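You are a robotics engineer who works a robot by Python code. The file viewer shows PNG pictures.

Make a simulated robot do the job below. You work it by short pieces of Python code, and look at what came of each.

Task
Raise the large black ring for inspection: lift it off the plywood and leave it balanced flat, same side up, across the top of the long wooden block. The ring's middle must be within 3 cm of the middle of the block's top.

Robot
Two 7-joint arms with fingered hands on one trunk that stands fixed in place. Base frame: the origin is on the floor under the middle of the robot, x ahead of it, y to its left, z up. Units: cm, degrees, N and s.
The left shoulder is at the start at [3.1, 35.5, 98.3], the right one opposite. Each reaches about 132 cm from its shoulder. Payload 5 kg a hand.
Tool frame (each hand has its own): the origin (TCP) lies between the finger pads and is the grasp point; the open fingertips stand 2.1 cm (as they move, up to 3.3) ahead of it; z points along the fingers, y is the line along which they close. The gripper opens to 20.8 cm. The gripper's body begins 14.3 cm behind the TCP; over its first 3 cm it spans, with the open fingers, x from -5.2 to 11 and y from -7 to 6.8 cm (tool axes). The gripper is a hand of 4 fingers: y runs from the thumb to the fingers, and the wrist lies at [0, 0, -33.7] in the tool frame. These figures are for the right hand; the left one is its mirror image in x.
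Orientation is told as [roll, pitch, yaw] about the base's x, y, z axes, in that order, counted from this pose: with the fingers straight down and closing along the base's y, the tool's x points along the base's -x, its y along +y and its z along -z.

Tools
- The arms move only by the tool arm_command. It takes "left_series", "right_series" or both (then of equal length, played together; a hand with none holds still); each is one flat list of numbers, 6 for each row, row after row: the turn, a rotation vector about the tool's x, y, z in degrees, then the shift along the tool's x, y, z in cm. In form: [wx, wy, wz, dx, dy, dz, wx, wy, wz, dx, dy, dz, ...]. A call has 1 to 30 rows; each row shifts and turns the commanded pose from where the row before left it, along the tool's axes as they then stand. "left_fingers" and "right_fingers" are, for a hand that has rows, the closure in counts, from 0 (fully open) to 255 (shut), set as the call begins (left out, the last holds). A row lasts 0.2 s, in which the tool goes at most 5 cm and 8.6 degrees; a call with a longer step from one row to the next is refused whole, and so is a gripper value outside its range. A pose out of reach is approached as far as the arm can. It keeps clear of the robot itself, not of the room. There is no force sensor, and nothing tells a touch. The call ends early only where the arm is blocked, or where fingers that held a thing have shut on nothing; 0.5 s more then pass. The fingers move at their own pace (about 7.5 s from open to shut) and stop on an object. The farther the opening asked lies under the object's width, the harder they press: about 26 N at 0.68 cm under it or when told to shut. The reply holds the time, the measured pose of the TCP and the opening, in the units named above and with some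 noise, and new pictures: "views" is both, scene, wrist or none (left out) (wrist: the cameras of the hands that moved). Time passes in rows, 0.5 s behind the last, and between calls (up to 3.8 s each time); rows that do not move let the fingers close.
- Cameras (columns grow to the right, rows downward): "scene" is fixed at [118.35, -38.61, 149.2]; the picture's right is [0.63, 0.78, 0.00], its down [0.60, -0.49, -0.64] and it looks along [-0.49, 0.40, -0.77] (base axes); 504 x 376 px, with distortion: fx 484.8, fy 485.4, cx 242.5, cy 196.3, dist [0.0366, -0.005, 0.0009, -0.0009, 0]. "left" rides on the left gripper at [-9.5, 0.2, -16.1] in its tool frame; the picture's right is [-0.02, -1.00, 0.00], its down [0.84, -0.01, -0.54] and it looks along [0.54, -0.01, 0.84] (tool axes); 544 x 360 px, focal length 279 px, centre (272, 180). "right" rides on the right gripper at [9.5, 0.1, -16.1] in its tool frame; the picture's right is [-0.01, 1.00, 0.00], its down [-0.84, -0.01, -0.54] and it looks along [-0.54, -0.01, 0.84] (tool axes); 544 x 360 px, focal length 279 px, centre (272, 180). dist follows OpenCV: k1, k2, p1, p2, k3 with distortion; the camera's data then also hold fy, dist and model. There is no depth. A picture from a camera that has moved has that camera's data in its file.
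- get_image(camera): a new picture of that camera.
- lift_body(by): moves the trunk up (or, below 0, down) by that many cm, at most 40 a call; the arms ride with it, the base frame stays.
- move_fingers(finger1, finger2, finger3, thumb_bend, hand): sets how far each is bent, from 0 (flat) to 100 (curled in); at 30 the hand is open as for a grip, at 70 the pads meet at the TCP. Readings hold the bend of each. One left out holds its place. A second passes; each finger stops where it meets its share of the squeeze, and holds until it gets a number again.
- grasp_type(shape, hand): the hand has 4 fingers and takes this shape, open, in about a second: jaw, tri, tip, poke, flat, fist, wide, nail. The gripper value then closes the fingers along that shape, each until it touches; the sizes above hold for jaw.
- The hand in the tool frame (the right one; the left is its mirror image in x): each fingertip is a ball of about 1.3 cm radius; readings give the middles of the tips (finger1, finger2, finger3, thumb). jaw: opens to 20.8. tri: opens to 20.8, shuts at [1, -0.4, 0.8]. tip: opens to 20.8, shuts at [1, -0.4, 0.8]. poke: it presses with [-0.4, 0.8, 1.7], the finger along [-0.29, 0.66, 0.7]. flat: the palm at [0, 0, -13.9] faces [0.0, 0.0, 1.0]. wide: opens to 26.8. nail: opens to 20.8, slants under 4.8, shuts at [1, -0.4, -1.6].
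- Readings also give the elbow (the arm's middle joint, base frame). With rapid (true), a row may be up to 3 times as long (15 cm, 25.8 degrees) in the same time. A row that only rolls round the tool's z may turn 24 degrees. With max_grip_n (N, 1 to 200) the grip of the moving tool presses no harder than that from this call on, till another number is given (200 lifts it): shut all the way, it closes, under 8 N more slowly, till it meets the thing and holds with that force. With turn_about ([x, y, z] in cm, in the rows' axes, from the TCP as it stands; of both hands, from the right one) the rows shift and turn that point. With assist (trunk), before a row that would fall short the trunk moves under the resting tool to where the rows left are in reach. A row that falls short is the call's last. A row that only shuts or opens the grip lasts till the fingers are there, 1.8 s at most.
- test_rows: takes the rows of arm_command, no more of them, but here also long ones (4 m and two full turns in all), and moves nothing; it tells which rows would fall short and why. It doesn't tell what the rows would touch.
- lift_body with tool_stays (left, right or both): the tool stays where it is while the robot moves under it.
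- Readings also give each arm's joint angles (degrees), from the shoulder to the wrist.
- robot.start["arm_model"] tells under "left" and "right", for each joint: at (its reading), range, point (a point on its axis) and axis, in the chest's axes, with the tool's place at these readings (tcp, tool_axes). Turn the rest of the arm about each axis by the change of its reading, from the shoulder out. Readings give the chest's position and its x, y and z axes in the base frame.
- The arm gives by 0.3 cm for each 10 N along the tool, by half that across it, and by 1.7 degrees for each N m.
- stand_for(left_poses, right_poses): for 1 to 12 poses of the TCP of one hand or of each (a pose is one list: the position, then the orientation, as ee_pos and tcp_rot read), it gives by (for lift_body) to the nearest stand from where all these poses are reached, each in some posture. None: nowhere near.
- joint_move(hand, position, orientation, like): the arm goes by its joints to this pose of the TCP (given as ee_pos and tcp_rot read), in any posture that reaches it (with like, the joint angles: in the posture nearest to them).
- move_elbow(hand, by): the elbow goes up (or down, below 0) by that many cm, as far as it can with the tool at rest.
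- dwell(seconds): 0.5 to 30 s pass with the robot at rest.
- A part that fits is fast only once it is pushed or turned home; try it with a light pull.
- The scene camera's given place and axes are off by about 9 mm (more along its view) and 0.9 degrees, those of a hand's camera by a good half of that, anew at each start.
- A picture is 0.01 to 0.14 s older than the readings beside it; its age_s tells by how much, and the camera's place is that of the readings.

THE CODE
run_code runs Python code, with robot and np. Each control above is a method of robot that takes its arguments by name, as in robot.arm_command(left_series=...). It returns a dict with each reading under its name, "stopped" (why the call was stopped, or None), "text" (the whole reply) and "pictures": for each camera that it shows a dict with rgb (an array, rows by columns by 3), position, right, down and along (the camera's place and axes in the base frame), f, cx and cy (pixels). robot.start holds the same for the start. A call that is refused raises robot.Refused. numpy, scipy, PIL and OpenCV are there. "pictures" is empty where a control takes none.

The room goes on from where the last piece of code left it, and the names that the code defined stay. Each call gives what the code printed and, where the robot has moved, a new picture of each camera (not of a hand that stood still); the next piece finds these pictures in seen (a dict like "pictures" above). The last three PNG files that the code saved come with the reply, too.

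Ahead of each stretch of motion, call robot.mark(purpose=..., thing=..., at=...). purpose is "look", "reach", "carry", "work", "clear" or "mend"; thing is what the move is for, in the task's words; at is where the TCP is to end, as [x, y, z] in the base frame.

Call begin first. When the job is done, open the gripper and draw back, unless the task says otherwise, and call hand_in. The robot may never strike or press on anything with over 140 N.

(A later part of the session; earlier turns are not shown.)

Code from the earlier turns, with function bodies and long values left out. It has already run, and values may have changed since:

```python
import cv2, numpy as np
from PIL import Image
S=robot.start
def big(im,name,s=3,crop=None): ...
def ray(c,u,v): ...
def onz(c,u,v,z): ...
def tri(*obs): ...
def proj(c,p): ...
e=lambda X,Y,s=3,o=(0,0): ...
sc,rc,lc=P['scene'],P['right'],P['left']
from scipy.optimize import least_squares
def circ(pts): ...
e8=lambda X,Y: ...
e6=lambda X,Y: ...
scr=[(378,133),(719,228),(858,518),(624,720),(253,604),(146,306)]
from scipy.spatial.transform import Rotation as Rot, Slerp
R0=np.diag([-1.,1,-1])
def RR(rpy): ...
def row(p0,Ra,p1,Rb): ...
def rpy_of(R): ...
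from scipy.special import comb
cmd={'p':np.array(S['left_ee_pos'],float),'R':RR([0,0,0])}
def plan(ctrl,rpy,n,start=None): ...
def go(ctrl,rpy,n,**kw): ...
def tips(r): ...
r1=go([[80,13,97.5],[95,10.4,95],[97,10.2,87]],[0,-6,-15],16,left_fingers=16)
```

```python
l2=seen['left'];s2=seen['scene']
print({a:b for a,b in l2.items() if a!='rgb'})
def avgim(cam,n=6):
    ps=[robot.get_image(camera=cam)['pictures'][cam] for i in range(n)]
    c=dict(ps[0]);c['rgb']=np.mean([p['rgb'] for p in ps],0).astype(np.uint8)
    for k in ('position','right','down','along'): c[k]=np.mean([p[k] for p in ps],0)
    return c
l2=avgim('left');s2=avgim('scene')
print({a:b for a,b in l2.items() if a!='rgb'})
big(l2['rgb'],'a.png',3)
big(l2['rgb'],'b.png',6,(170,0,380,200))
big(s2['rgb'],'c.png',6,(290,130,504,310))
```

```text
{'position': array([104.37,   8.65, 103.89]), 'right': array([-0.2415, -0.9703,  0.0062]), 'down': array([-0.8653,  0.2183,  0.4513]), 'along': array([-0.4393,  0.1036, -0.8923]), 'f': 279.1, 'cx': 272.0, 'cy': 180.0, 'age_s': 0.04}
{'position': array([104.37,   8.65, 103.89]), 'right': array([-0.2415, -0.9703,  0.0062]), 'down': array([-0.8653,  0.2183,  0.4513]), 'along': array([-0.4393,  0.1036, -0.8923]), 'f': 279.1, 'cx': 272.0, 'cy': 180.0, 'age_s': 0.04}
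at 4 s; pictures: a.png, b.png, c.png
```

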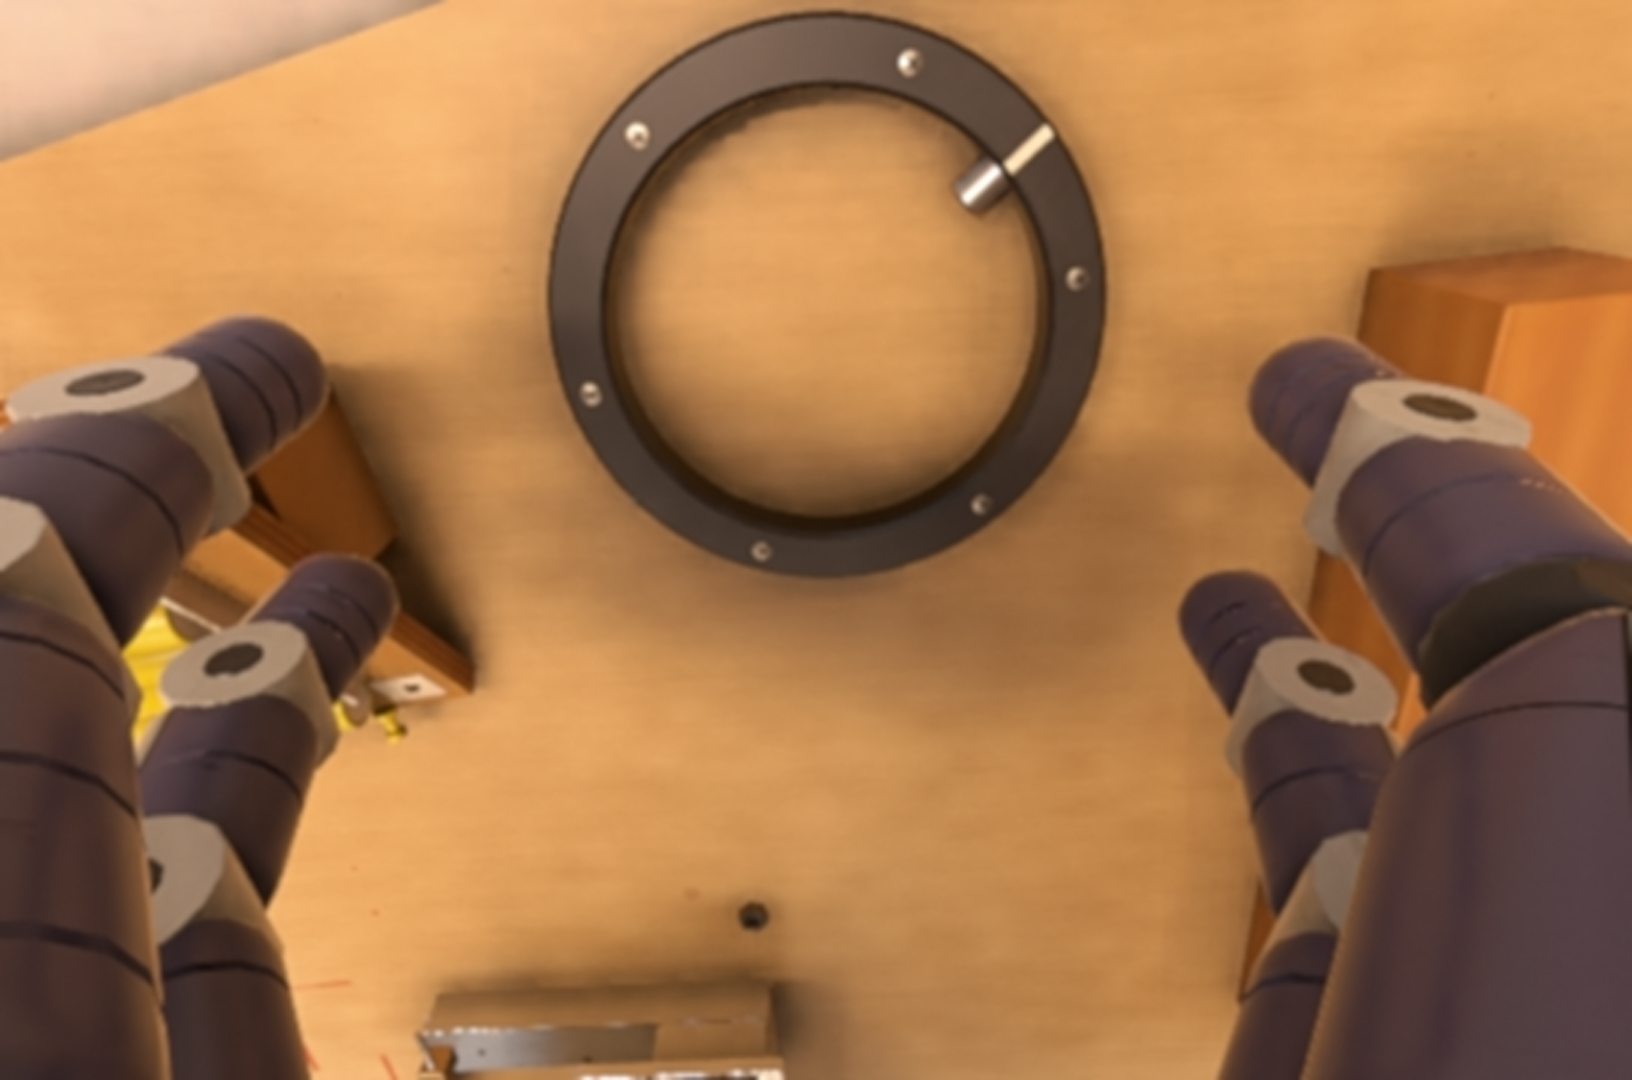

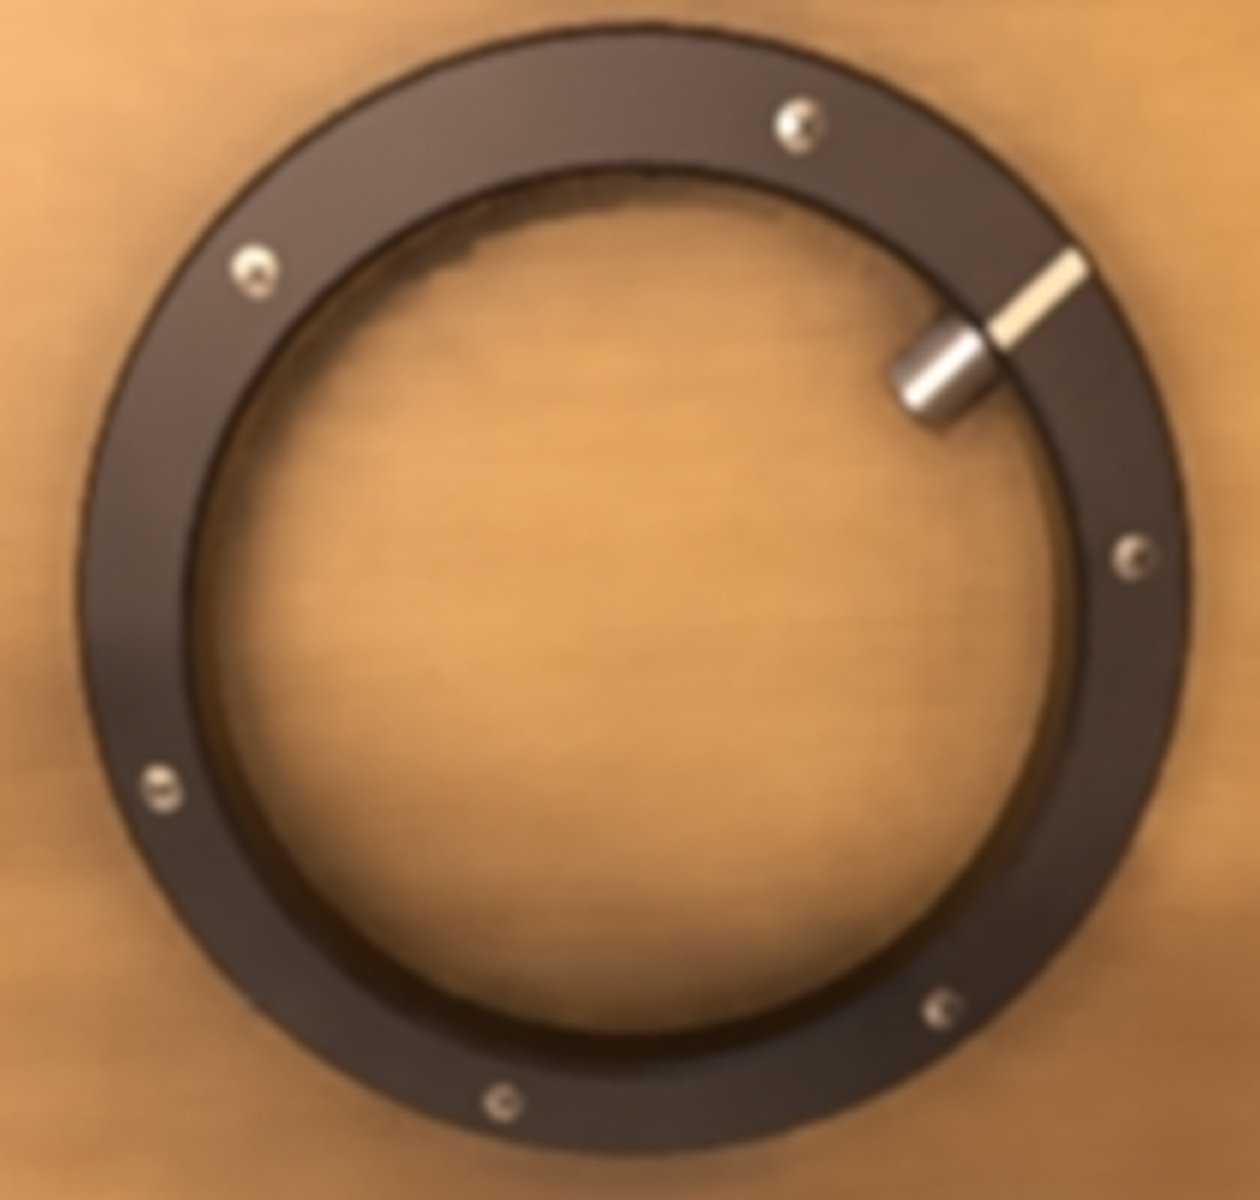

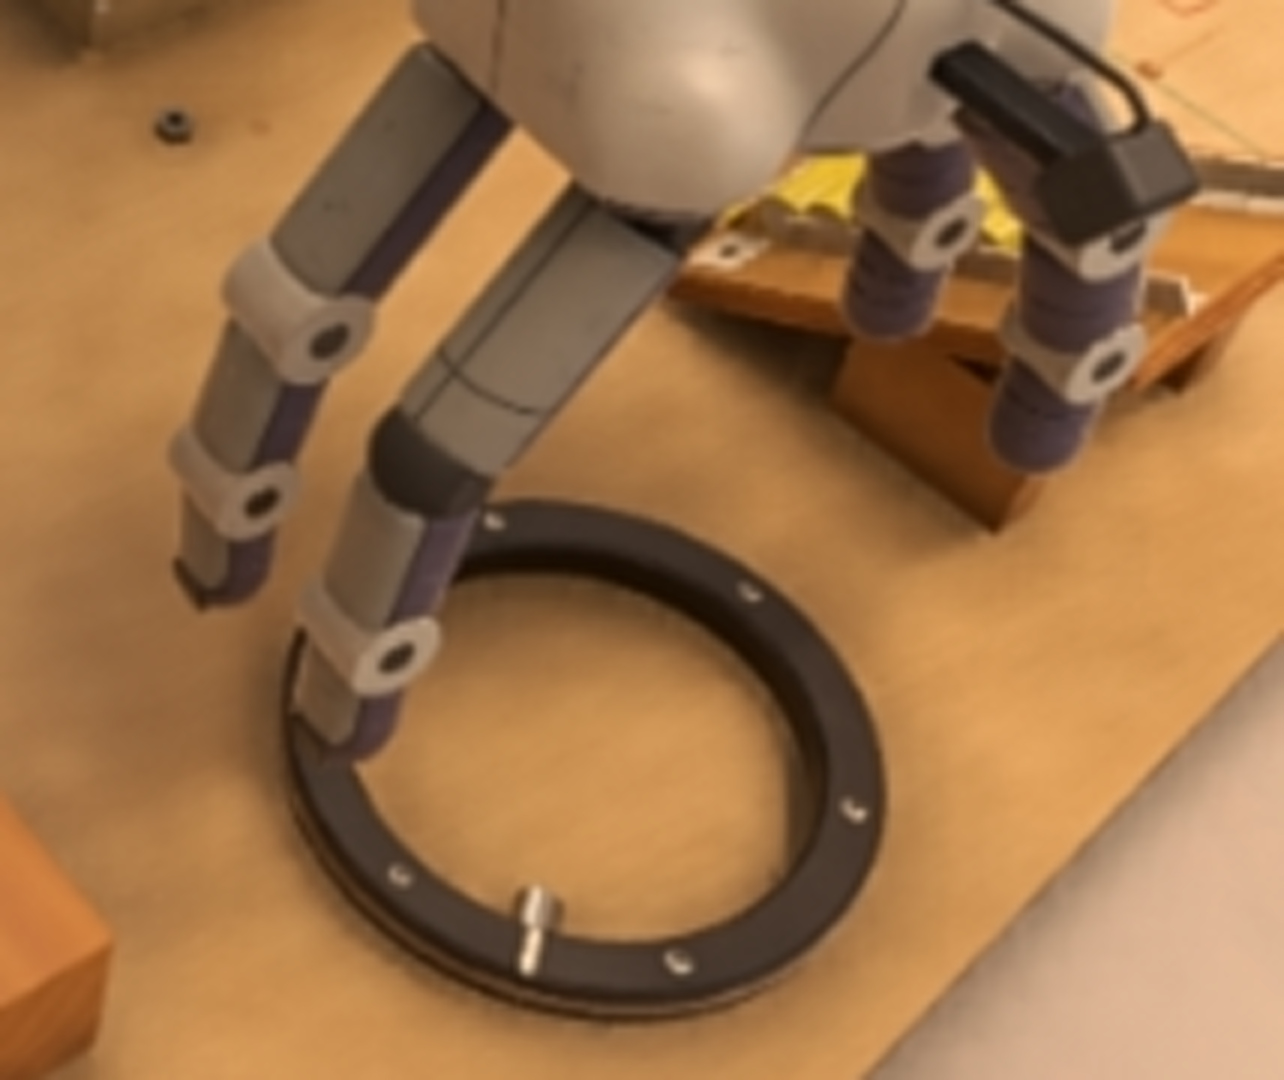

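```python
eL=lambda X,Y:e(X,Y,6,(170,0)); eS=lambda X,Y:e(X,Y,6,(290,130))
cams={'s':(sc,0),'l1':(lc,1),'l2':(l2,1),'r':(rc,2)}
obs={
'bscrew':{'s':e6(267,230),'r':e(1425,133),'l1':e(1526,382)},
'bt_fm':{'s':e6(738,1020),'r':e(1122,685)},
'bt_fp':{'s':e6(922,910),'r':e(1217,692),'l2':e(1505,305)},
'bt_nm':{'s':e6(98,154)},'bt_np':{'s':e6(258,84)},
'T_bfm':{'s':e6(730,1122),'r':e(1091,620),'l2':e(1562,247)},
'T_bfp':{'s':e6(905,1015),'l2':e(1371,270)},
'T_bnp':{'l2':e(1240,998)},
'nut':{'s':eS(174,124),'l1':e(871,160),'l2':e(753,916)},
'T_wash':{'s':e(1190,274),'l1':e(195,199)},
'T_spot':{'s':eS(260,125),'l1':e(810,107),'l2':e(691,893)},
'T_dot':{'s':e(1165,377),'l1':e(418,28),'l2':e(375,912)},
'T_rend':{'s':e(1150,328),'l1':e(356,151),'l2':e(350,984)},
'T_rc':{'s':e(1186,309),'l1':e(264,141)},
'T_gend':{'s':e(688,378),'l1':e(1030,547)},
'T_dot2':{'s':e(1132,174),'l1':e(70,275)},
'rscrew':{'s':eS(730,250),'l2':e(412,688)},
'T_foot':{'s':eS(833,402),'l2':e(396,537)},
}
for i,(a,b) in enumerate(zip(scr,[(503,1101),(161,788),(255,270),(800,125),(1133,556),(942,1009)])):
    obs['R%d'%i]={'s':e8(*a),'l2':eL(*b)}
names=list(obs)
def adj(c,d):
    A=np.stack([c['right'],c['down'],c['along']],1);c2=dict(c)
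    c2['position']=np.array(c['position'])+A@d[:3];A2=A@Rot.from_rotvec(d[3:],degrees=True).as_matrix()
    c2['right'],c2['down'],c2['along']=A2.T;return c2
X0=[]
for n in names:
    k=list(obs[n])[0];X0.append(onz(cams[k][0],*obs[n][k],82 if n[0]=='b' else 77))
tp=tips(r1)
def res(x):
    D=x[:18].reshape(3,6);zt,zb,zr=x[18:21];X=x[21:].reshape(-1,3)
    cs={k:adj(c,D[i]) for k,(c,i) in cams.items()};r=[]
    for n,p in zip(names,X):
        for k,uv in obs[n].items(): r+=list((proj(cs[k],p)[0]-uv)/0.5)
        if n[0]=='T': r.append((p[2]-zt)/.05)
        if n[0]=='b': r.append((p[2]-zb)/.05)
        if n[0]=='R': r.append((p[2]-zr)/.03)
    r+=list((X[names.index('T_bnp')]-X[names.index('bt_np')])[:2]/.1)
    r+=list((proj(cs['s'],tp[0])[0]-eS(1038,425))/1.2)+list((proj(cs['s'],tp[1])[0]-eS(888,295))/1.2)
    r+=list(D[0]/[.5,.5,.8,.55,.55,.55])+list(D[1]/.32)+list(D[2]/.32)
    return np.array(r)
f=least_squares(res,np.r_[np.zeros(18),76,82,78,np.ravel(X0)],loss='soft_l1')
D=f.x[:18].reshape(3,6);X=dict(zip(names,f.x[21:].reshape(-1,3)))
cov=np.linalg.inv(f.jac.T@f.jac)
print(D.round(2),f.x[18:21].round(2),np.sqrt(np.diag(cov))[18:21].round(2),np.sqrt((f.fun**2).mean()),np.abs(f.fun).max())
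for n in names: print(n,X[n].round(2))
print(circ([X['R%d'%i] for i in range(6)]))
L2=adj(l2,D[1]);SC=adj(sc,D[0]);zt,zb,zr=f.x[18:21]
o2=[(640,20),(77,590),(1194,590),(630,1156),(1092,262),(250,1000)]
i2=[(635,166),(185,620),(1088,620),(630,1078)]
ib=[(215,620),(1052,620),(630,1032)]
print('outer',circ([onz(L2,*eL(*p),zr-.15) for p in o2]),'inner',circ([onz(L2,*eL(*p),zr-.15) for p in i2]))
for z in (zt,zt+.3,zt+.6): print(z,circ([onz(L2,*eL(*p),z) for p in ib]))
Bc=np.array([X[k] for k in('bt_nm','bt_np','bt_fp','bt_fm')]);print(Bc.mean(0))
im=cv2.resize(l2['rgb'],None,fx=3,fy=3,interpolation=cv2.INTER_CUBIC)
for c,col in((l2,(255,0,0)),(L2,(0,255,0))):
  for t in tp:
    d=t-c['position'];d/=np.linalg.norm(d);u=np.cross(d,[1,0,0]);u/=np.linalg.norm(u);v=np.cross(d,u)
    q=proj(c,[t+1.3*(np.cos(a)*u+np.sin(a)*v) for a in np.linspace(0,6.28,60)])
    cv2.polylines(im,[((q+.5)*3).astype(np.int32)],True,col,1)
Image.fromarray(im).save('a.png')
```

```text
[[-0.12  0.26 -0.05 -0.37 -0.07  0.98]
 [ 0.42 -0.46  0.71  0.19  0.01 -0.07]
 [ 0.2  -0.   -0.35  0.01  0.25  0.13]] [75.65 81.53 77.38] [0.41 0.39 0.41] 5.0392921840397795 52.988609674783675
bscrew [66.07 -6.78 81.54]
bt_fm [ 95.33 -13.63  81.54]
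bt_fp [96.09 -7.83 81.51]
bt_nm [59.85 -8.89 81.53]
bt_np [60.65 -3.15 81.53]
T_bfm [ 95.29 -13.71  75.64]
T_bfp [96.05 -7.91 75.66]
T_bnp [60.64 -3.17 75.65]
nut [72.84 18.94 75.95]
T_wash [70.83 46.89 75.65]
T_spot [74.67 21.42 75.65]
T_dot [77.09 36.19 75.63]
T_rend [72.79 39.71 75.65]
T_rc [73.1  43.3  75.64]
T_gend [54.32  9.61 75.64]
T_dot2 [67.56 53.53 75.66]
rscrew [89.88 26.93 77.98]
T_foot [94.92 26.18 75.65]
R0 [91.94 13.11 77.38]
R1 [98.59 16.84 77.38]
R2 [105.18  12.96  77.38]
R3 [105.08   5.34  77.38]
R4 [98.42  1.6  77.38]
R5 [91.82  5.5  77.38]
(array([98.51,  9.22,  7.64]), np.float64(0.02))
outer (array([98.51,  9.17,  8.49]), np.float64(0.02)) inner (array([98.44,  9.17,  6.9 ]), np.float64(0.0))
75.64826160036424 (array([98.44,  9.19,  6.75]), np.float64(0.0))
75.94826160036423 (array([98.51,  9.18,  6.68]), np.float64(0.0))
76.24826160036423 (array([98.57,  9.17,  6.6 ]), np.float64(0.0))
[77.97901155 -8.37355372 81.53129979]
at 4 s; pictures: a.png
```

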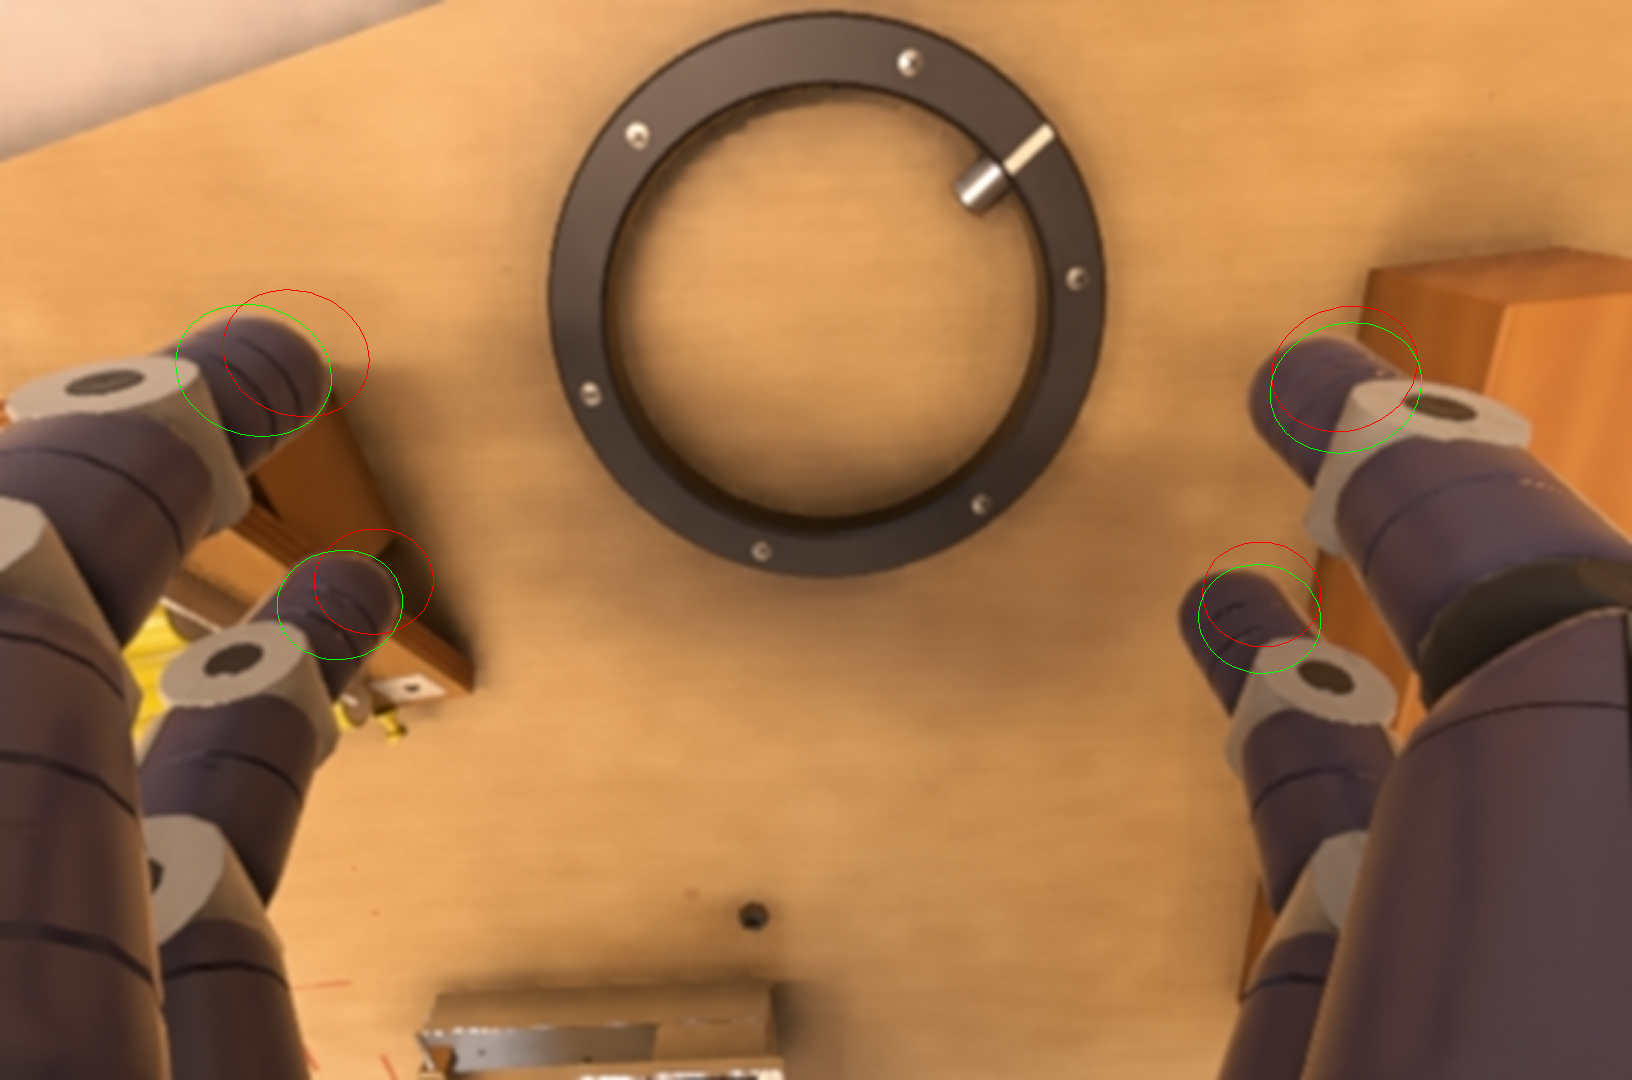

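```python
cs={k:adj(c,D[i]) for k,(c,i) in cams.items()}
for n in names:
    for k,uv in list(obs[n].items()):
        d=proj(cs[k],X[n])[0]-uv
        if np.linalg.norm(d)>1.2: print(n,k,d.round(1))
        if np.linalg.norm(d)>3: del obs[n][k]
sil=[[(255,316),(300,330),(328,378)],[(335,554),(378,566),(397,603)],[(1235,571),(1195,583),(1179,615)],[(1320,338),(1272,355),(1250,400)]]
def res2(x):
    r=list(res(x[:-1]));c=adj(l2,x[6:12])
    for t,ps in zip(tp,sil):
        for p in ps:
            o,d=ray(c,*e(*p));r.append((np.linalg.norm(np.cross(t-o,d))-x[-1])/.1)
    r.append((x[-1]-1.3)/.08)
    return np.array(r)
f2=least_squares(res2,np.r_[f.x,1.3])
D=f2.x[:18].reshape(3,6);X=dict(zip(names,f2.x[21:-1].reshape(-1,3)))
cov=np.linalg.pinv(f2.jac.T@f2.jac)
print(D.round(2),f2.x[18:21].round(2),np.sqrt(np.diag(cov))[18:21].round(2),np.sqrt((f2.fun**2).mean()),np.abs(f2.fun).max(),f2.x[-1],f2.fun[-35:].round(1))
L2=adj(l2,D[1]);SC=adj(sc,D[0]);zt,zb,zr=f2.x[18:21]
print(circ([X['R%d'%i] for i in range(6)]),'outer',circ([onz(L2,*eL(*p),zr-.15) for p in o2]))
Bc=np.array([X[k] for k in('bt_nm','bt_np','bt_fp','bt_fm')]);print(Bc,Bc.mean(0))
for pit in (-1,-2,-2.5,-3,-4):
    for x in (98.5,98,97.5):
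        rows,_=plan([[x,9.3,78.4]],[0,pit,-15],8)
        print(pit,x,robot.test_rows(left_series=rows)['text'][:130].split('\n')[0])
```

```text
T_dot2 s [26.5 15.5]
T_foot s [-1.5 -0.7]
[[-0.14  0.48 -0.23 -0.25 -0.08  1.  ]
 [ 0.66 -0.58  0.33  0.08  0.01  0.02]
 [ 0.12  0.18 -0.42 -0.16  0.18  0.25]] [76.06 81.89 77.76] [0.14 0.14 0.16] 0.520685005940725 2.187054207548158 1.2747836536447188 [-0.5  0.  -0.2  0.1 -0.3  1.  -0.3 -0.4 -0.1  1.8  2.1 -1.8  1.   0.2
  0.   0.1  0.4  0.5 -1.3 -0.5  0.6  0.8  0.1  0.7  0.1  0.2  0.  -0.4
 -0.9  0.4  0.8 -1.1 -0.3 -0.1 -0.3]
(array([98.68,  8.91,  7.61]), np.float64(0.02)) outer (array([98.69,  8.87,  8.46]), np.float64(0.02))
[[ 60.11741153  -9.09042355  81.89155412]
 [ 60.88803048  -3.37435106  81.89186886]
 [ 96.25783854  -8.08040092  81.87866068]
 [ 95.5019832  -13.84176492  81.90228688]] [78.19131594 -8.59673511 81.89109264]
-1 98.5 left hand would fall short: row 6, 7 (row 6: the arm is stretched; short by 0.8 cm and 0.0 degrees; no clear posture reaches the l
-1 98 left hand would fall short: row 7 (row 7: joint 4 at its end (1 is at the shoulder); short by 1.0 cm and 1.0 degrees; no clear pos
-1 97.5 every row is in reach
-2 98.5 left hand would fall short: row 7 (row 7: the arm is stretched; short by 0.7 cm and 0.0 degrees; no clear posture reaches the last
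-2 98 every row is in reach
-2 97.5 every row is in reach
-2.5 98.5 every row is in reach
-2.5 98 every row is in reach
-2.5 97.5 every row is in reach
-3 98.5 every row is in reach
-3 98 every row is in reach
-3 97.5 every row is in reach
-4 98.5 every row is in reach
-4 98 every row is in reach
-4 97.5 every row is in reach
at 4 s; pictures: scene
```

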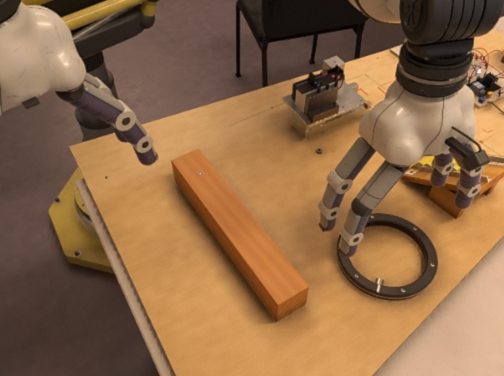

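```python
G=[98.3,9.0,78.42]
robot.mark(purpose='reach',thing='large black ring',at=G)
r2=go([[97.9,9.1,83],G],[0,-3.8,-15],10)
print(tips(r2))
```

```text
stopped None
time: 6.1
left_ee_pos: [98.27, 9.07, 78.56]
left_tcp_rot: [0.0, -3.8, -14.9]
left_finger_gap: 19.45
left_shape: jaw
left_bend: [33.0, 33.0, 32.0, 33.0]
left_fingertips: [[-2.95, 10.98, 0.91], [2.94, 10.93, 0.87], [2.92, -11.04, 0.8], [-2.92, -10.97, 0.84]]
left_joint angles: [102.1, -4.6, -96.4, 22.6, -80.5, 92.6, -77.8]
left_elbow: [52.86, 27.71, 106.27]
left joints allow a turn about the tool's z of: [90.0, -250.0]
trunk travel left (down, up): [-36.1, 26.0]
chest position: [1.14, 0.07, 98.25]
chest axes: [[0.9991, -0.0001, -0.0423], [0.0001, 1.0, 0.0002], [0.0423, -0.0002, 0.9991]]
[[104.    18.91  77.85]
 [ 98.3   20.37  77.5 ]
 [ 92.67  -0.86  77.57]
 [ 98.32  -2.29  77.92]]
at 6 s; pictures: scene, left
```

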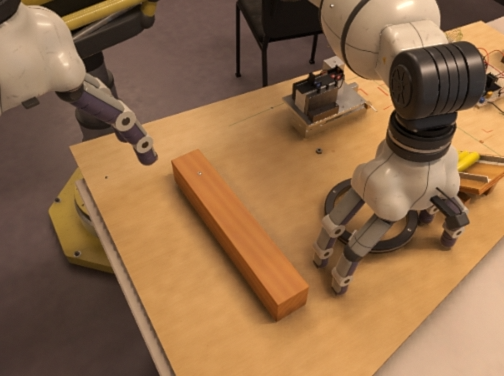

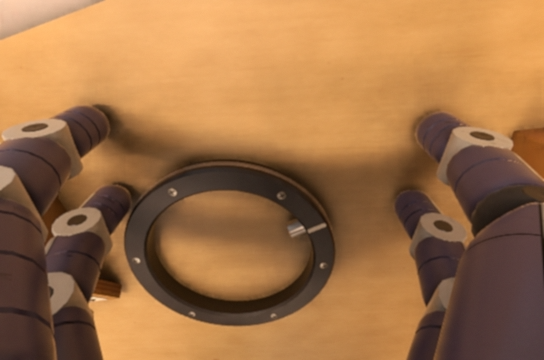

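```python
l3a=seen['left']
l3=avgim('left');s3=avgim('scene')
print(np.abs(cv2.GaussianBlur(l3['rgb'],(5,5),0).astype(int)-cv2.GaussianBlur(l3a['rgb'],(5,5),0)).max())
big(l3['rgb'],'a.png',3)
big(l3['rgb'],'b.png',6,(100,145,350,340))
big(s3['rgb'],'c.png',3)
```

```text
13
at 6 s; pictures: a.png, b.png, c.png
```

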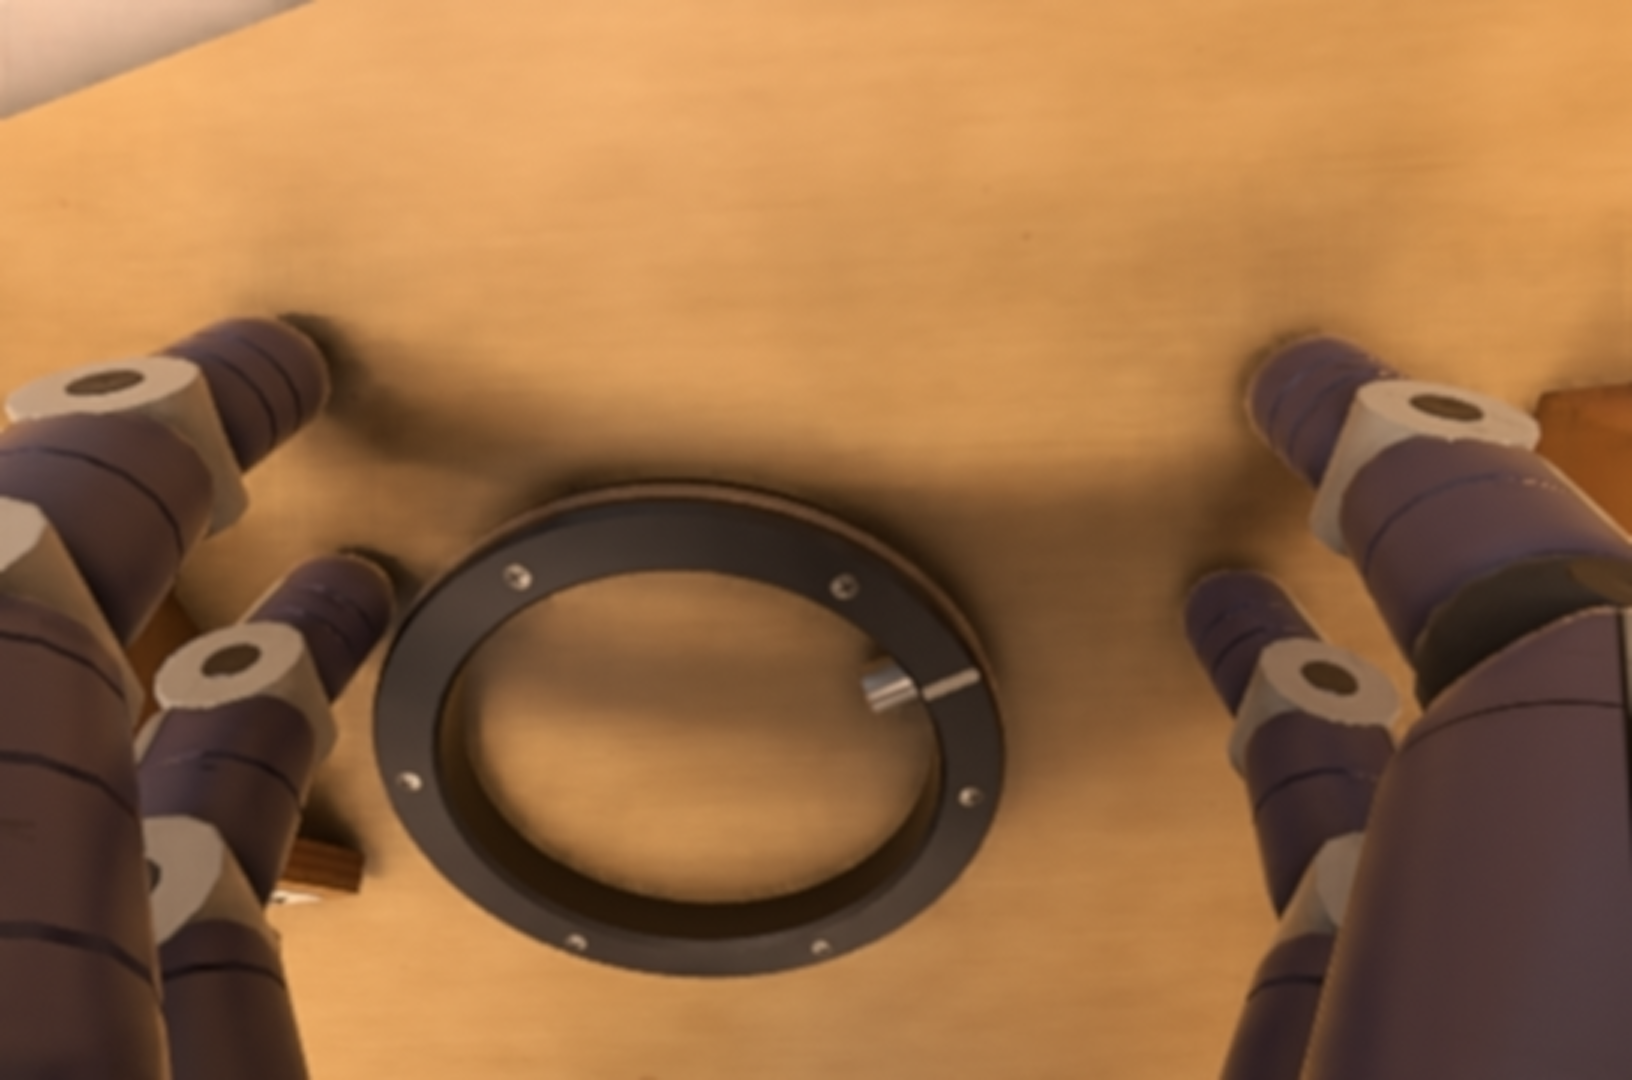

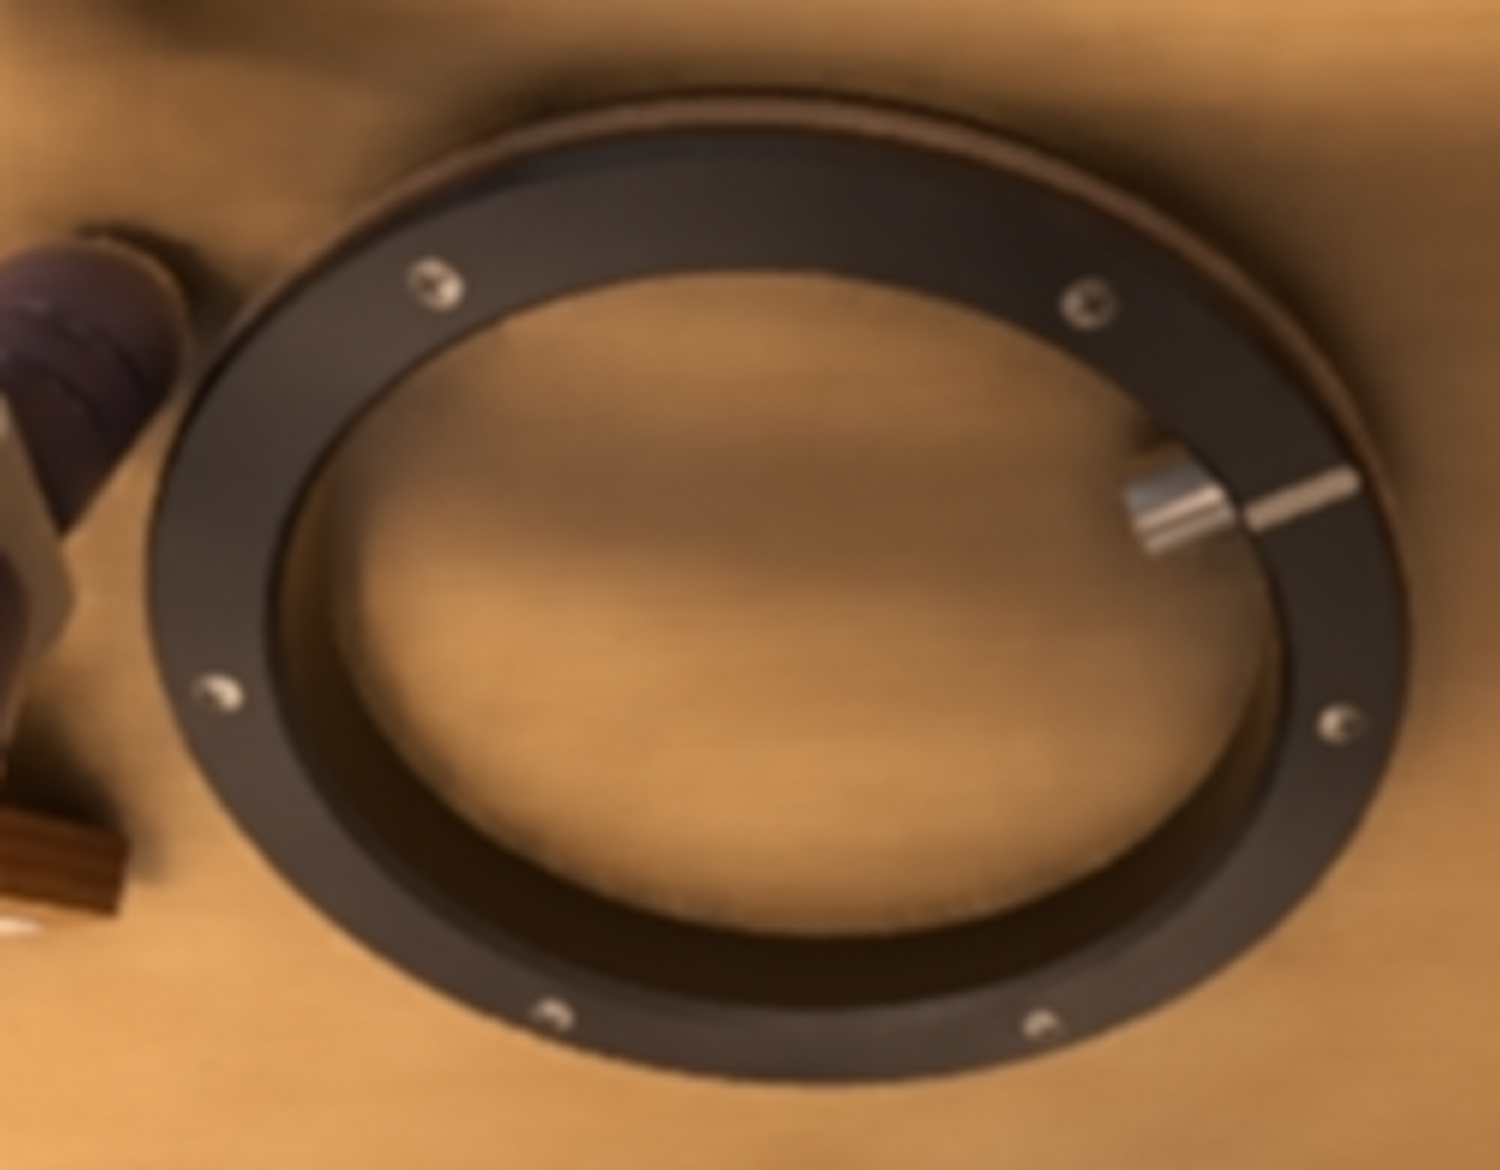

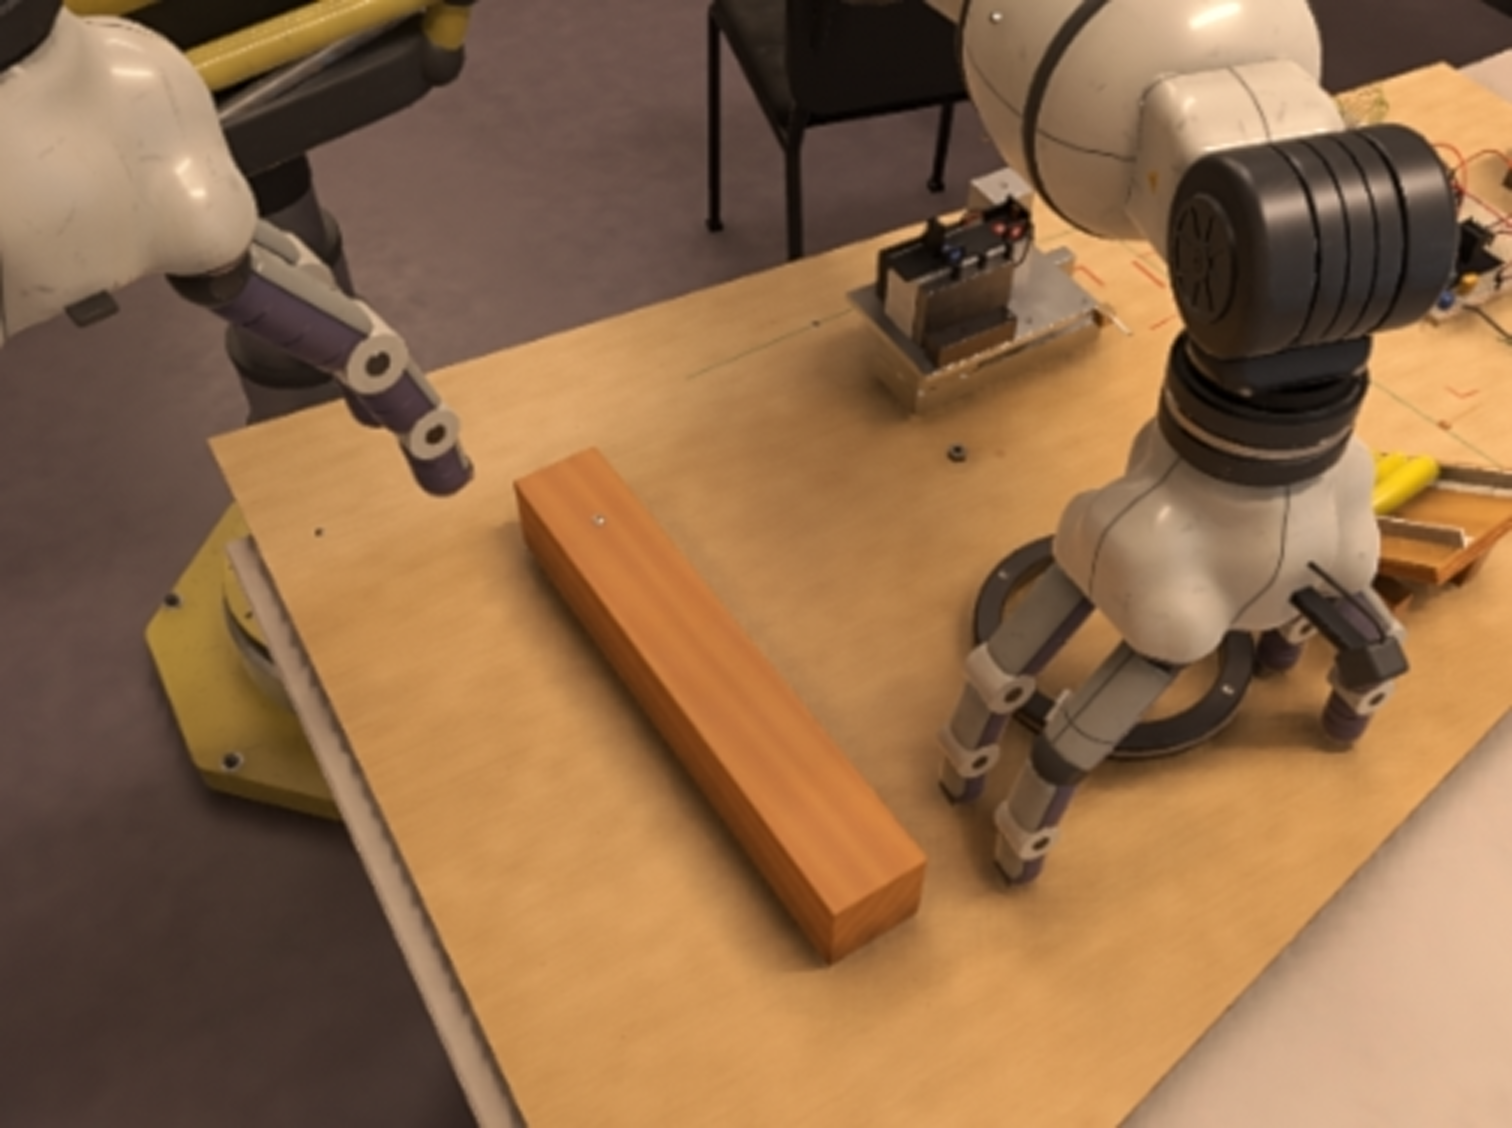

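```python
L3=adj(l3,D[1]);e3=lambda X,Y:e(X,Y,6,(100,145))
s6=[(435,283),(1089,302),(1341,723),(1043,1026),(552,1016),(217,693)]
print('screws',circ([onz(L3,*e3(*p),zr) for p in s6]))
print('outer',circ([onz(L3,*e3(*p),zr-.2) for p in [(146,580),(1411,630),(820,1085),(750,140)]]))
print(tri((L3,*e3(435,283)),(SC,*e(1228,689))),tri((L3,*e3(1043,1026)),(SC,*e(1004,575))))
print('ramp corner top',tri((L3,*e(358,892)),(L2,*e(472,692)),(SC,*e(1202,527))),tri((L2,*e(472,692)),(SC,*e(1202,527))))
print('ramp corner bottom',onz(L3,*e(364,851),zt),onz(L2,*e(472,665),zt))
print('foot',X['T_foot'],onz(SC,*e(1369,655),zt))
for z in (82,84,86,88):print('upper corner',onz(SC,*e(1440,572),z).round(1))
print('edge in l2',[onz(L2,*e(240,530),z).round(1) for z in (80,81,82,83)])
print('yellow bit',tri((L2,*e(397,733)),(SC,*e(1229,491))))
print('block corner',onz(L3,*e(1540,396),zt),X['T_bfp'])
```

```text
screws (array([90.98, 13.75,  7.59]), np.float64(0.02))
outer (array([90.97, 13.72,  8.46]), np.float64(0.0))
(array([98.29, 15.6 , 77.66]), [0.01, 0.01]) (array([83.6 , 11.95, 77.74]), [0.02, 0.02])
ramp corner top (array([88.8 , 25.24, 77.18]), [0.03, 0.11, 0.09]) (array([88.88, 25.13, 77.35]), [0.09, 0.09])
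ramp corner bottom [89.35130027 25.29532762 76.05677649] [89.20942501 25.52881055 76.05677649]
foot [95.16142309 25.83256054 76.06326192] [101.7749638   25.49723173  76.05677649]
upper corner [102.2  28.6  82. ]
upper corner [102.7  26.6  84. ]
upper corner [103.2  24.6  86. ]
upper corner [103.7  22.6  88. ]
edge in l2 [array([97.8, 27.8, 80. ]), array([98.1, 26.9, 81. ]), array([98.4, 26.1, 82. ]), array([98.7, 25.2, 83. ])]
yellow bit (array([88.63, 27.7 , 78.74]), [0.05, 0.05])
block corner [96.27938772 -8.09018002 76.05677649] [96.22569903 -8.13650083 76.07221407]
at 6 s; pictures: none, as the robot has not moved
```

```python
g=robot.get_image(camera='left');print(g['text'])
RC=np.array([90.98,13.74])
TP=np.array(r1['left_fingertips'])
def pivot_path(n=14,yaw=-65,zend=78.42,lift=2.6):
    Rb=RR([0,0,yaw]);pb=np.array([*RC,zend]);piv=TP[1]
    a=cmd['p']+cmd['R']@piv;b=pb+Rb@piv
    sl=Slerp([0,1],Rot.from_matrix([cmd['R'],Rb]));out=[]
    for i in range(1,n+1):
        t=i/n;u=min(1,t/.88);s=u*u*(3-2*u);Q=sl(min(s,1)).as_matrix()
        h=lift*np.sin(np.pi*t**.8)**1.5 if i<n else 0
        out.append((a+(b-a)*s-Q@piv+[0,0,h],Q))
    return out
def rows_of(path):
    p,R=cmd['p'],cmd['R'];rows=[]
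    for q,Q in path: rows+=row(p,R,q,Q);p,R=np.array(q,float),Q
    return [float(x) for x in rows]
path=pivot_path()
for q,Q in path:
    t=q+TP@Q.T
    print(q.round(1),'ring clear',(np.linalg.norm(t[:,:2]-RC,axis=1)-9.76).round(1),'ymax',t[:,1].max().round(1),'ymin',t[:,1].min().round(1),'z',t[:,2].min().round(2))
for yaw in (-65,-45,-30):
    print(yaw,robot.test_rows(left_series=rows_of(path+[([*RC,88],RR([0,0,-65])),([78.2,-8.6,87],RR([0,0,yaw])),([78.2,-8.6,84.2],RR([0,0,yaw]))]))['text'])
```

```text
taken
[98.1  9.  79. ] ring clear [4.2 0.2 4.8 7.8] ymax 20.3 ymin -2.3 z 77.94
[97.7  9.1 79.7] ring clear [4.1 0.3 4.4 7.4] ymax 20.3 ymin -2.3 z 78.62
[97.   9.2 80.2] ring clear [4.  0.4 3.8 6.7] ymax 20.4 ymin -2.1 z 79.21
[96.2  9.4 80.6] ring clear [3.8 0.5 3.2 5.9] ymax 20.5 ymin -1.7 z 79.63
[95.3  9.8 80.9] ring clear [3.5 0.7 2.5 5. ] ymax 20.5 ymin -1.0 z 79.88
[94.3 10.3 80.9] ring clear [3.2 0.8 1.9 4.1] ymax 20.6 ymin -0.0 z 79.96
[93.4 11.  80.8] ring clear [2.9 1.  1.5 3.3] ymax 20.7 ymin 1.1 z 79.88
[92.6 11.7 80.6] ring clear [2.6 1.2 1.2 2.6] ymax 20.8 ymin 2.5 z 79.68
[92.  12.4 80.2] ring clear [2.2 1.3 1.2 2.1] ymax 20.8 ymin 3.8 z 79.37
[91.5 13.  79.8] ring clear [1.9 1.4 1.3 1.8] ymax 20.9 ymin 5.0 z 78.97
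[91.1 13.5 79.4] ring clear [1.7 1.5 1.5 1.6] ymax 20.9 ymin 6.0 z 78.5
[91.  13.7 79. ] ring clear [1.6 1.6 1.6 1.6] ymax 21.0 ymin 6.4 z 78.06
[91.  13.7 78.6] ring clear [1.6 1.6 1.6 1.6] ymax 21.0 ymin 6.5 z 77.71
[91.  13.7 78.4] ring clear [1.6 1.6 1.6 1.6] ymax 21.0 ymin 6.5 z 77.51
-65 every row is in reach
left fingertips at the last pose, as now bent (base frame): [[89.4, -6.6, 83.3], [86.9, -1.3, 83.4], [66.9, -10.7, 83.4], [69.5, -15.9, 83.4]]
-45 every row is in reach
left fingertips at the last pose, as now bent (base frame): [[88.0, -2.8, 83.3], [83.9, 1.2, 83.4], [68.3, -14.4, 83.4], [72.5, -18.4, 83.4]]
-30 every row is in reach
left fingertips at the last pose, as now bent (base frame): [[86.2, -0.5, 83.3], [81.2, 2.4, 83.4], [70.1, -16.8, 83.4], [75.2, -19.6, 83.4]]
at 6 s; pictures: scene
```

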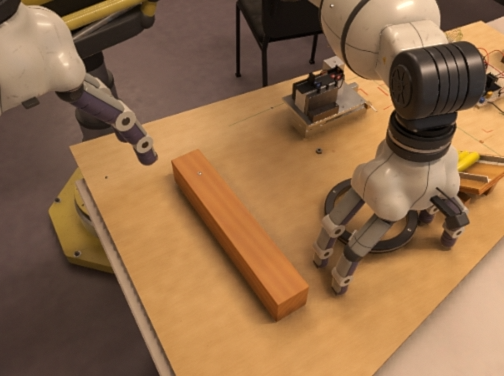

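```python
def run(path,**kw):
    r=robot.arm_command(left_series=rows_of(path),**kw);cmd.update(p=np.array(path[-1][0],float),R=path[-1][1])
    print('stopped',r['stopped']);print('\n'.join(l for l in r['text'].split('\n') if not l.startswith(('right','chest','trunk'))));print(tips(r));return r
robot.mark(purpose='mend',thing='large black ring',at=[91.0,13.7,78.4])
r3=run(path)
```

```text
stopped None
time: 9.2
left_ee_pos: [90.95, 13.8, 78.52]
left_tcp_rot: [0.0, -0.1, -64.7]
left_finger_gap: 19.38
left_shape: jaw
left_bend: [33.0, 33.0, 33.0, 33.0]
left_fingertips: [[-2.95, 10.98, 0.91], [2.94, 10.93, 0.87], [2.99, -11.0, 0.81], [-2.92, -10.97, 0.84]]
left_joint angles: [103.9, 10.8, -95.8, 51.4, -78.9, 94.1, -114.3]
left_elbow: [53.11, 41.34, 107.92]
left joints allow a turn about the tool's z of: [50.0, -290.0]
[[102.14  15.82  77.62]
 [ 99.58  21.13  77.64]
 [ 79.73  11.8   77.7 ]
 [ 82.28   6.47  77.69]]
at 9 s; pictures: scene, left
```

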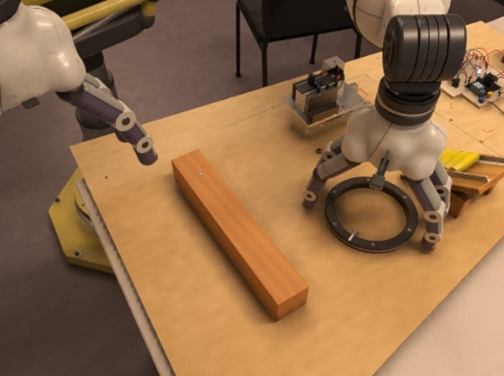

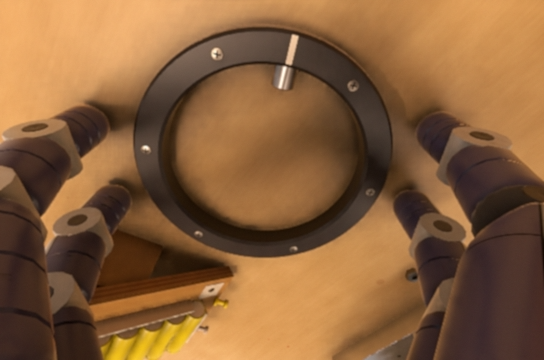

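```python
l4=seen['left']
robot.mark(purpose='reach',thing='large black ring',at=[91.0,13.7,78.2])
Q=cmd['R']
r4=run([([*RC,78.32],Q)]+[([*RC,78.22],Q)]*8,left_fingers=90)
l5=avgim('left');big(l5['rgb'],'a.png',3);big(avgim('scene')['rgb'],'b.png',7,(290,140,470,280))
```

```text
stopped None
time: 11.1
left_ee_pos: [90.96, 13.77, 78.54]
left_tcp_rot: [0.1, -0.1, -64.7]
left_finger_gap: 15.26
left_shape: jaw
left_bend: [41.0, 41.0, 40.0, 41.0]
left_fingertips: [[-2.91, 8.8, 0.92], [2.91, 8.74, 0.77], [2.87, -9.09, 0.76], [-2.96, -9.04, 0.89]]
left_joint angles: [103.9, 10.7, -95.8, 51.3, -79.0, 94.1, -114.2]
left_elbow: [53.11, 41.34, 107.92]
left joints allow a turn about the tool's z of: [50.0, -290.0]
[[100.16  14.9   77.64]
 [ 97.62  20.14  77.78]
 [ 81.52  12.48  77.76]
 [ 84.05   7.23  77.64]]
at 11 s; pictures: scene, left, a.png, b.png
```

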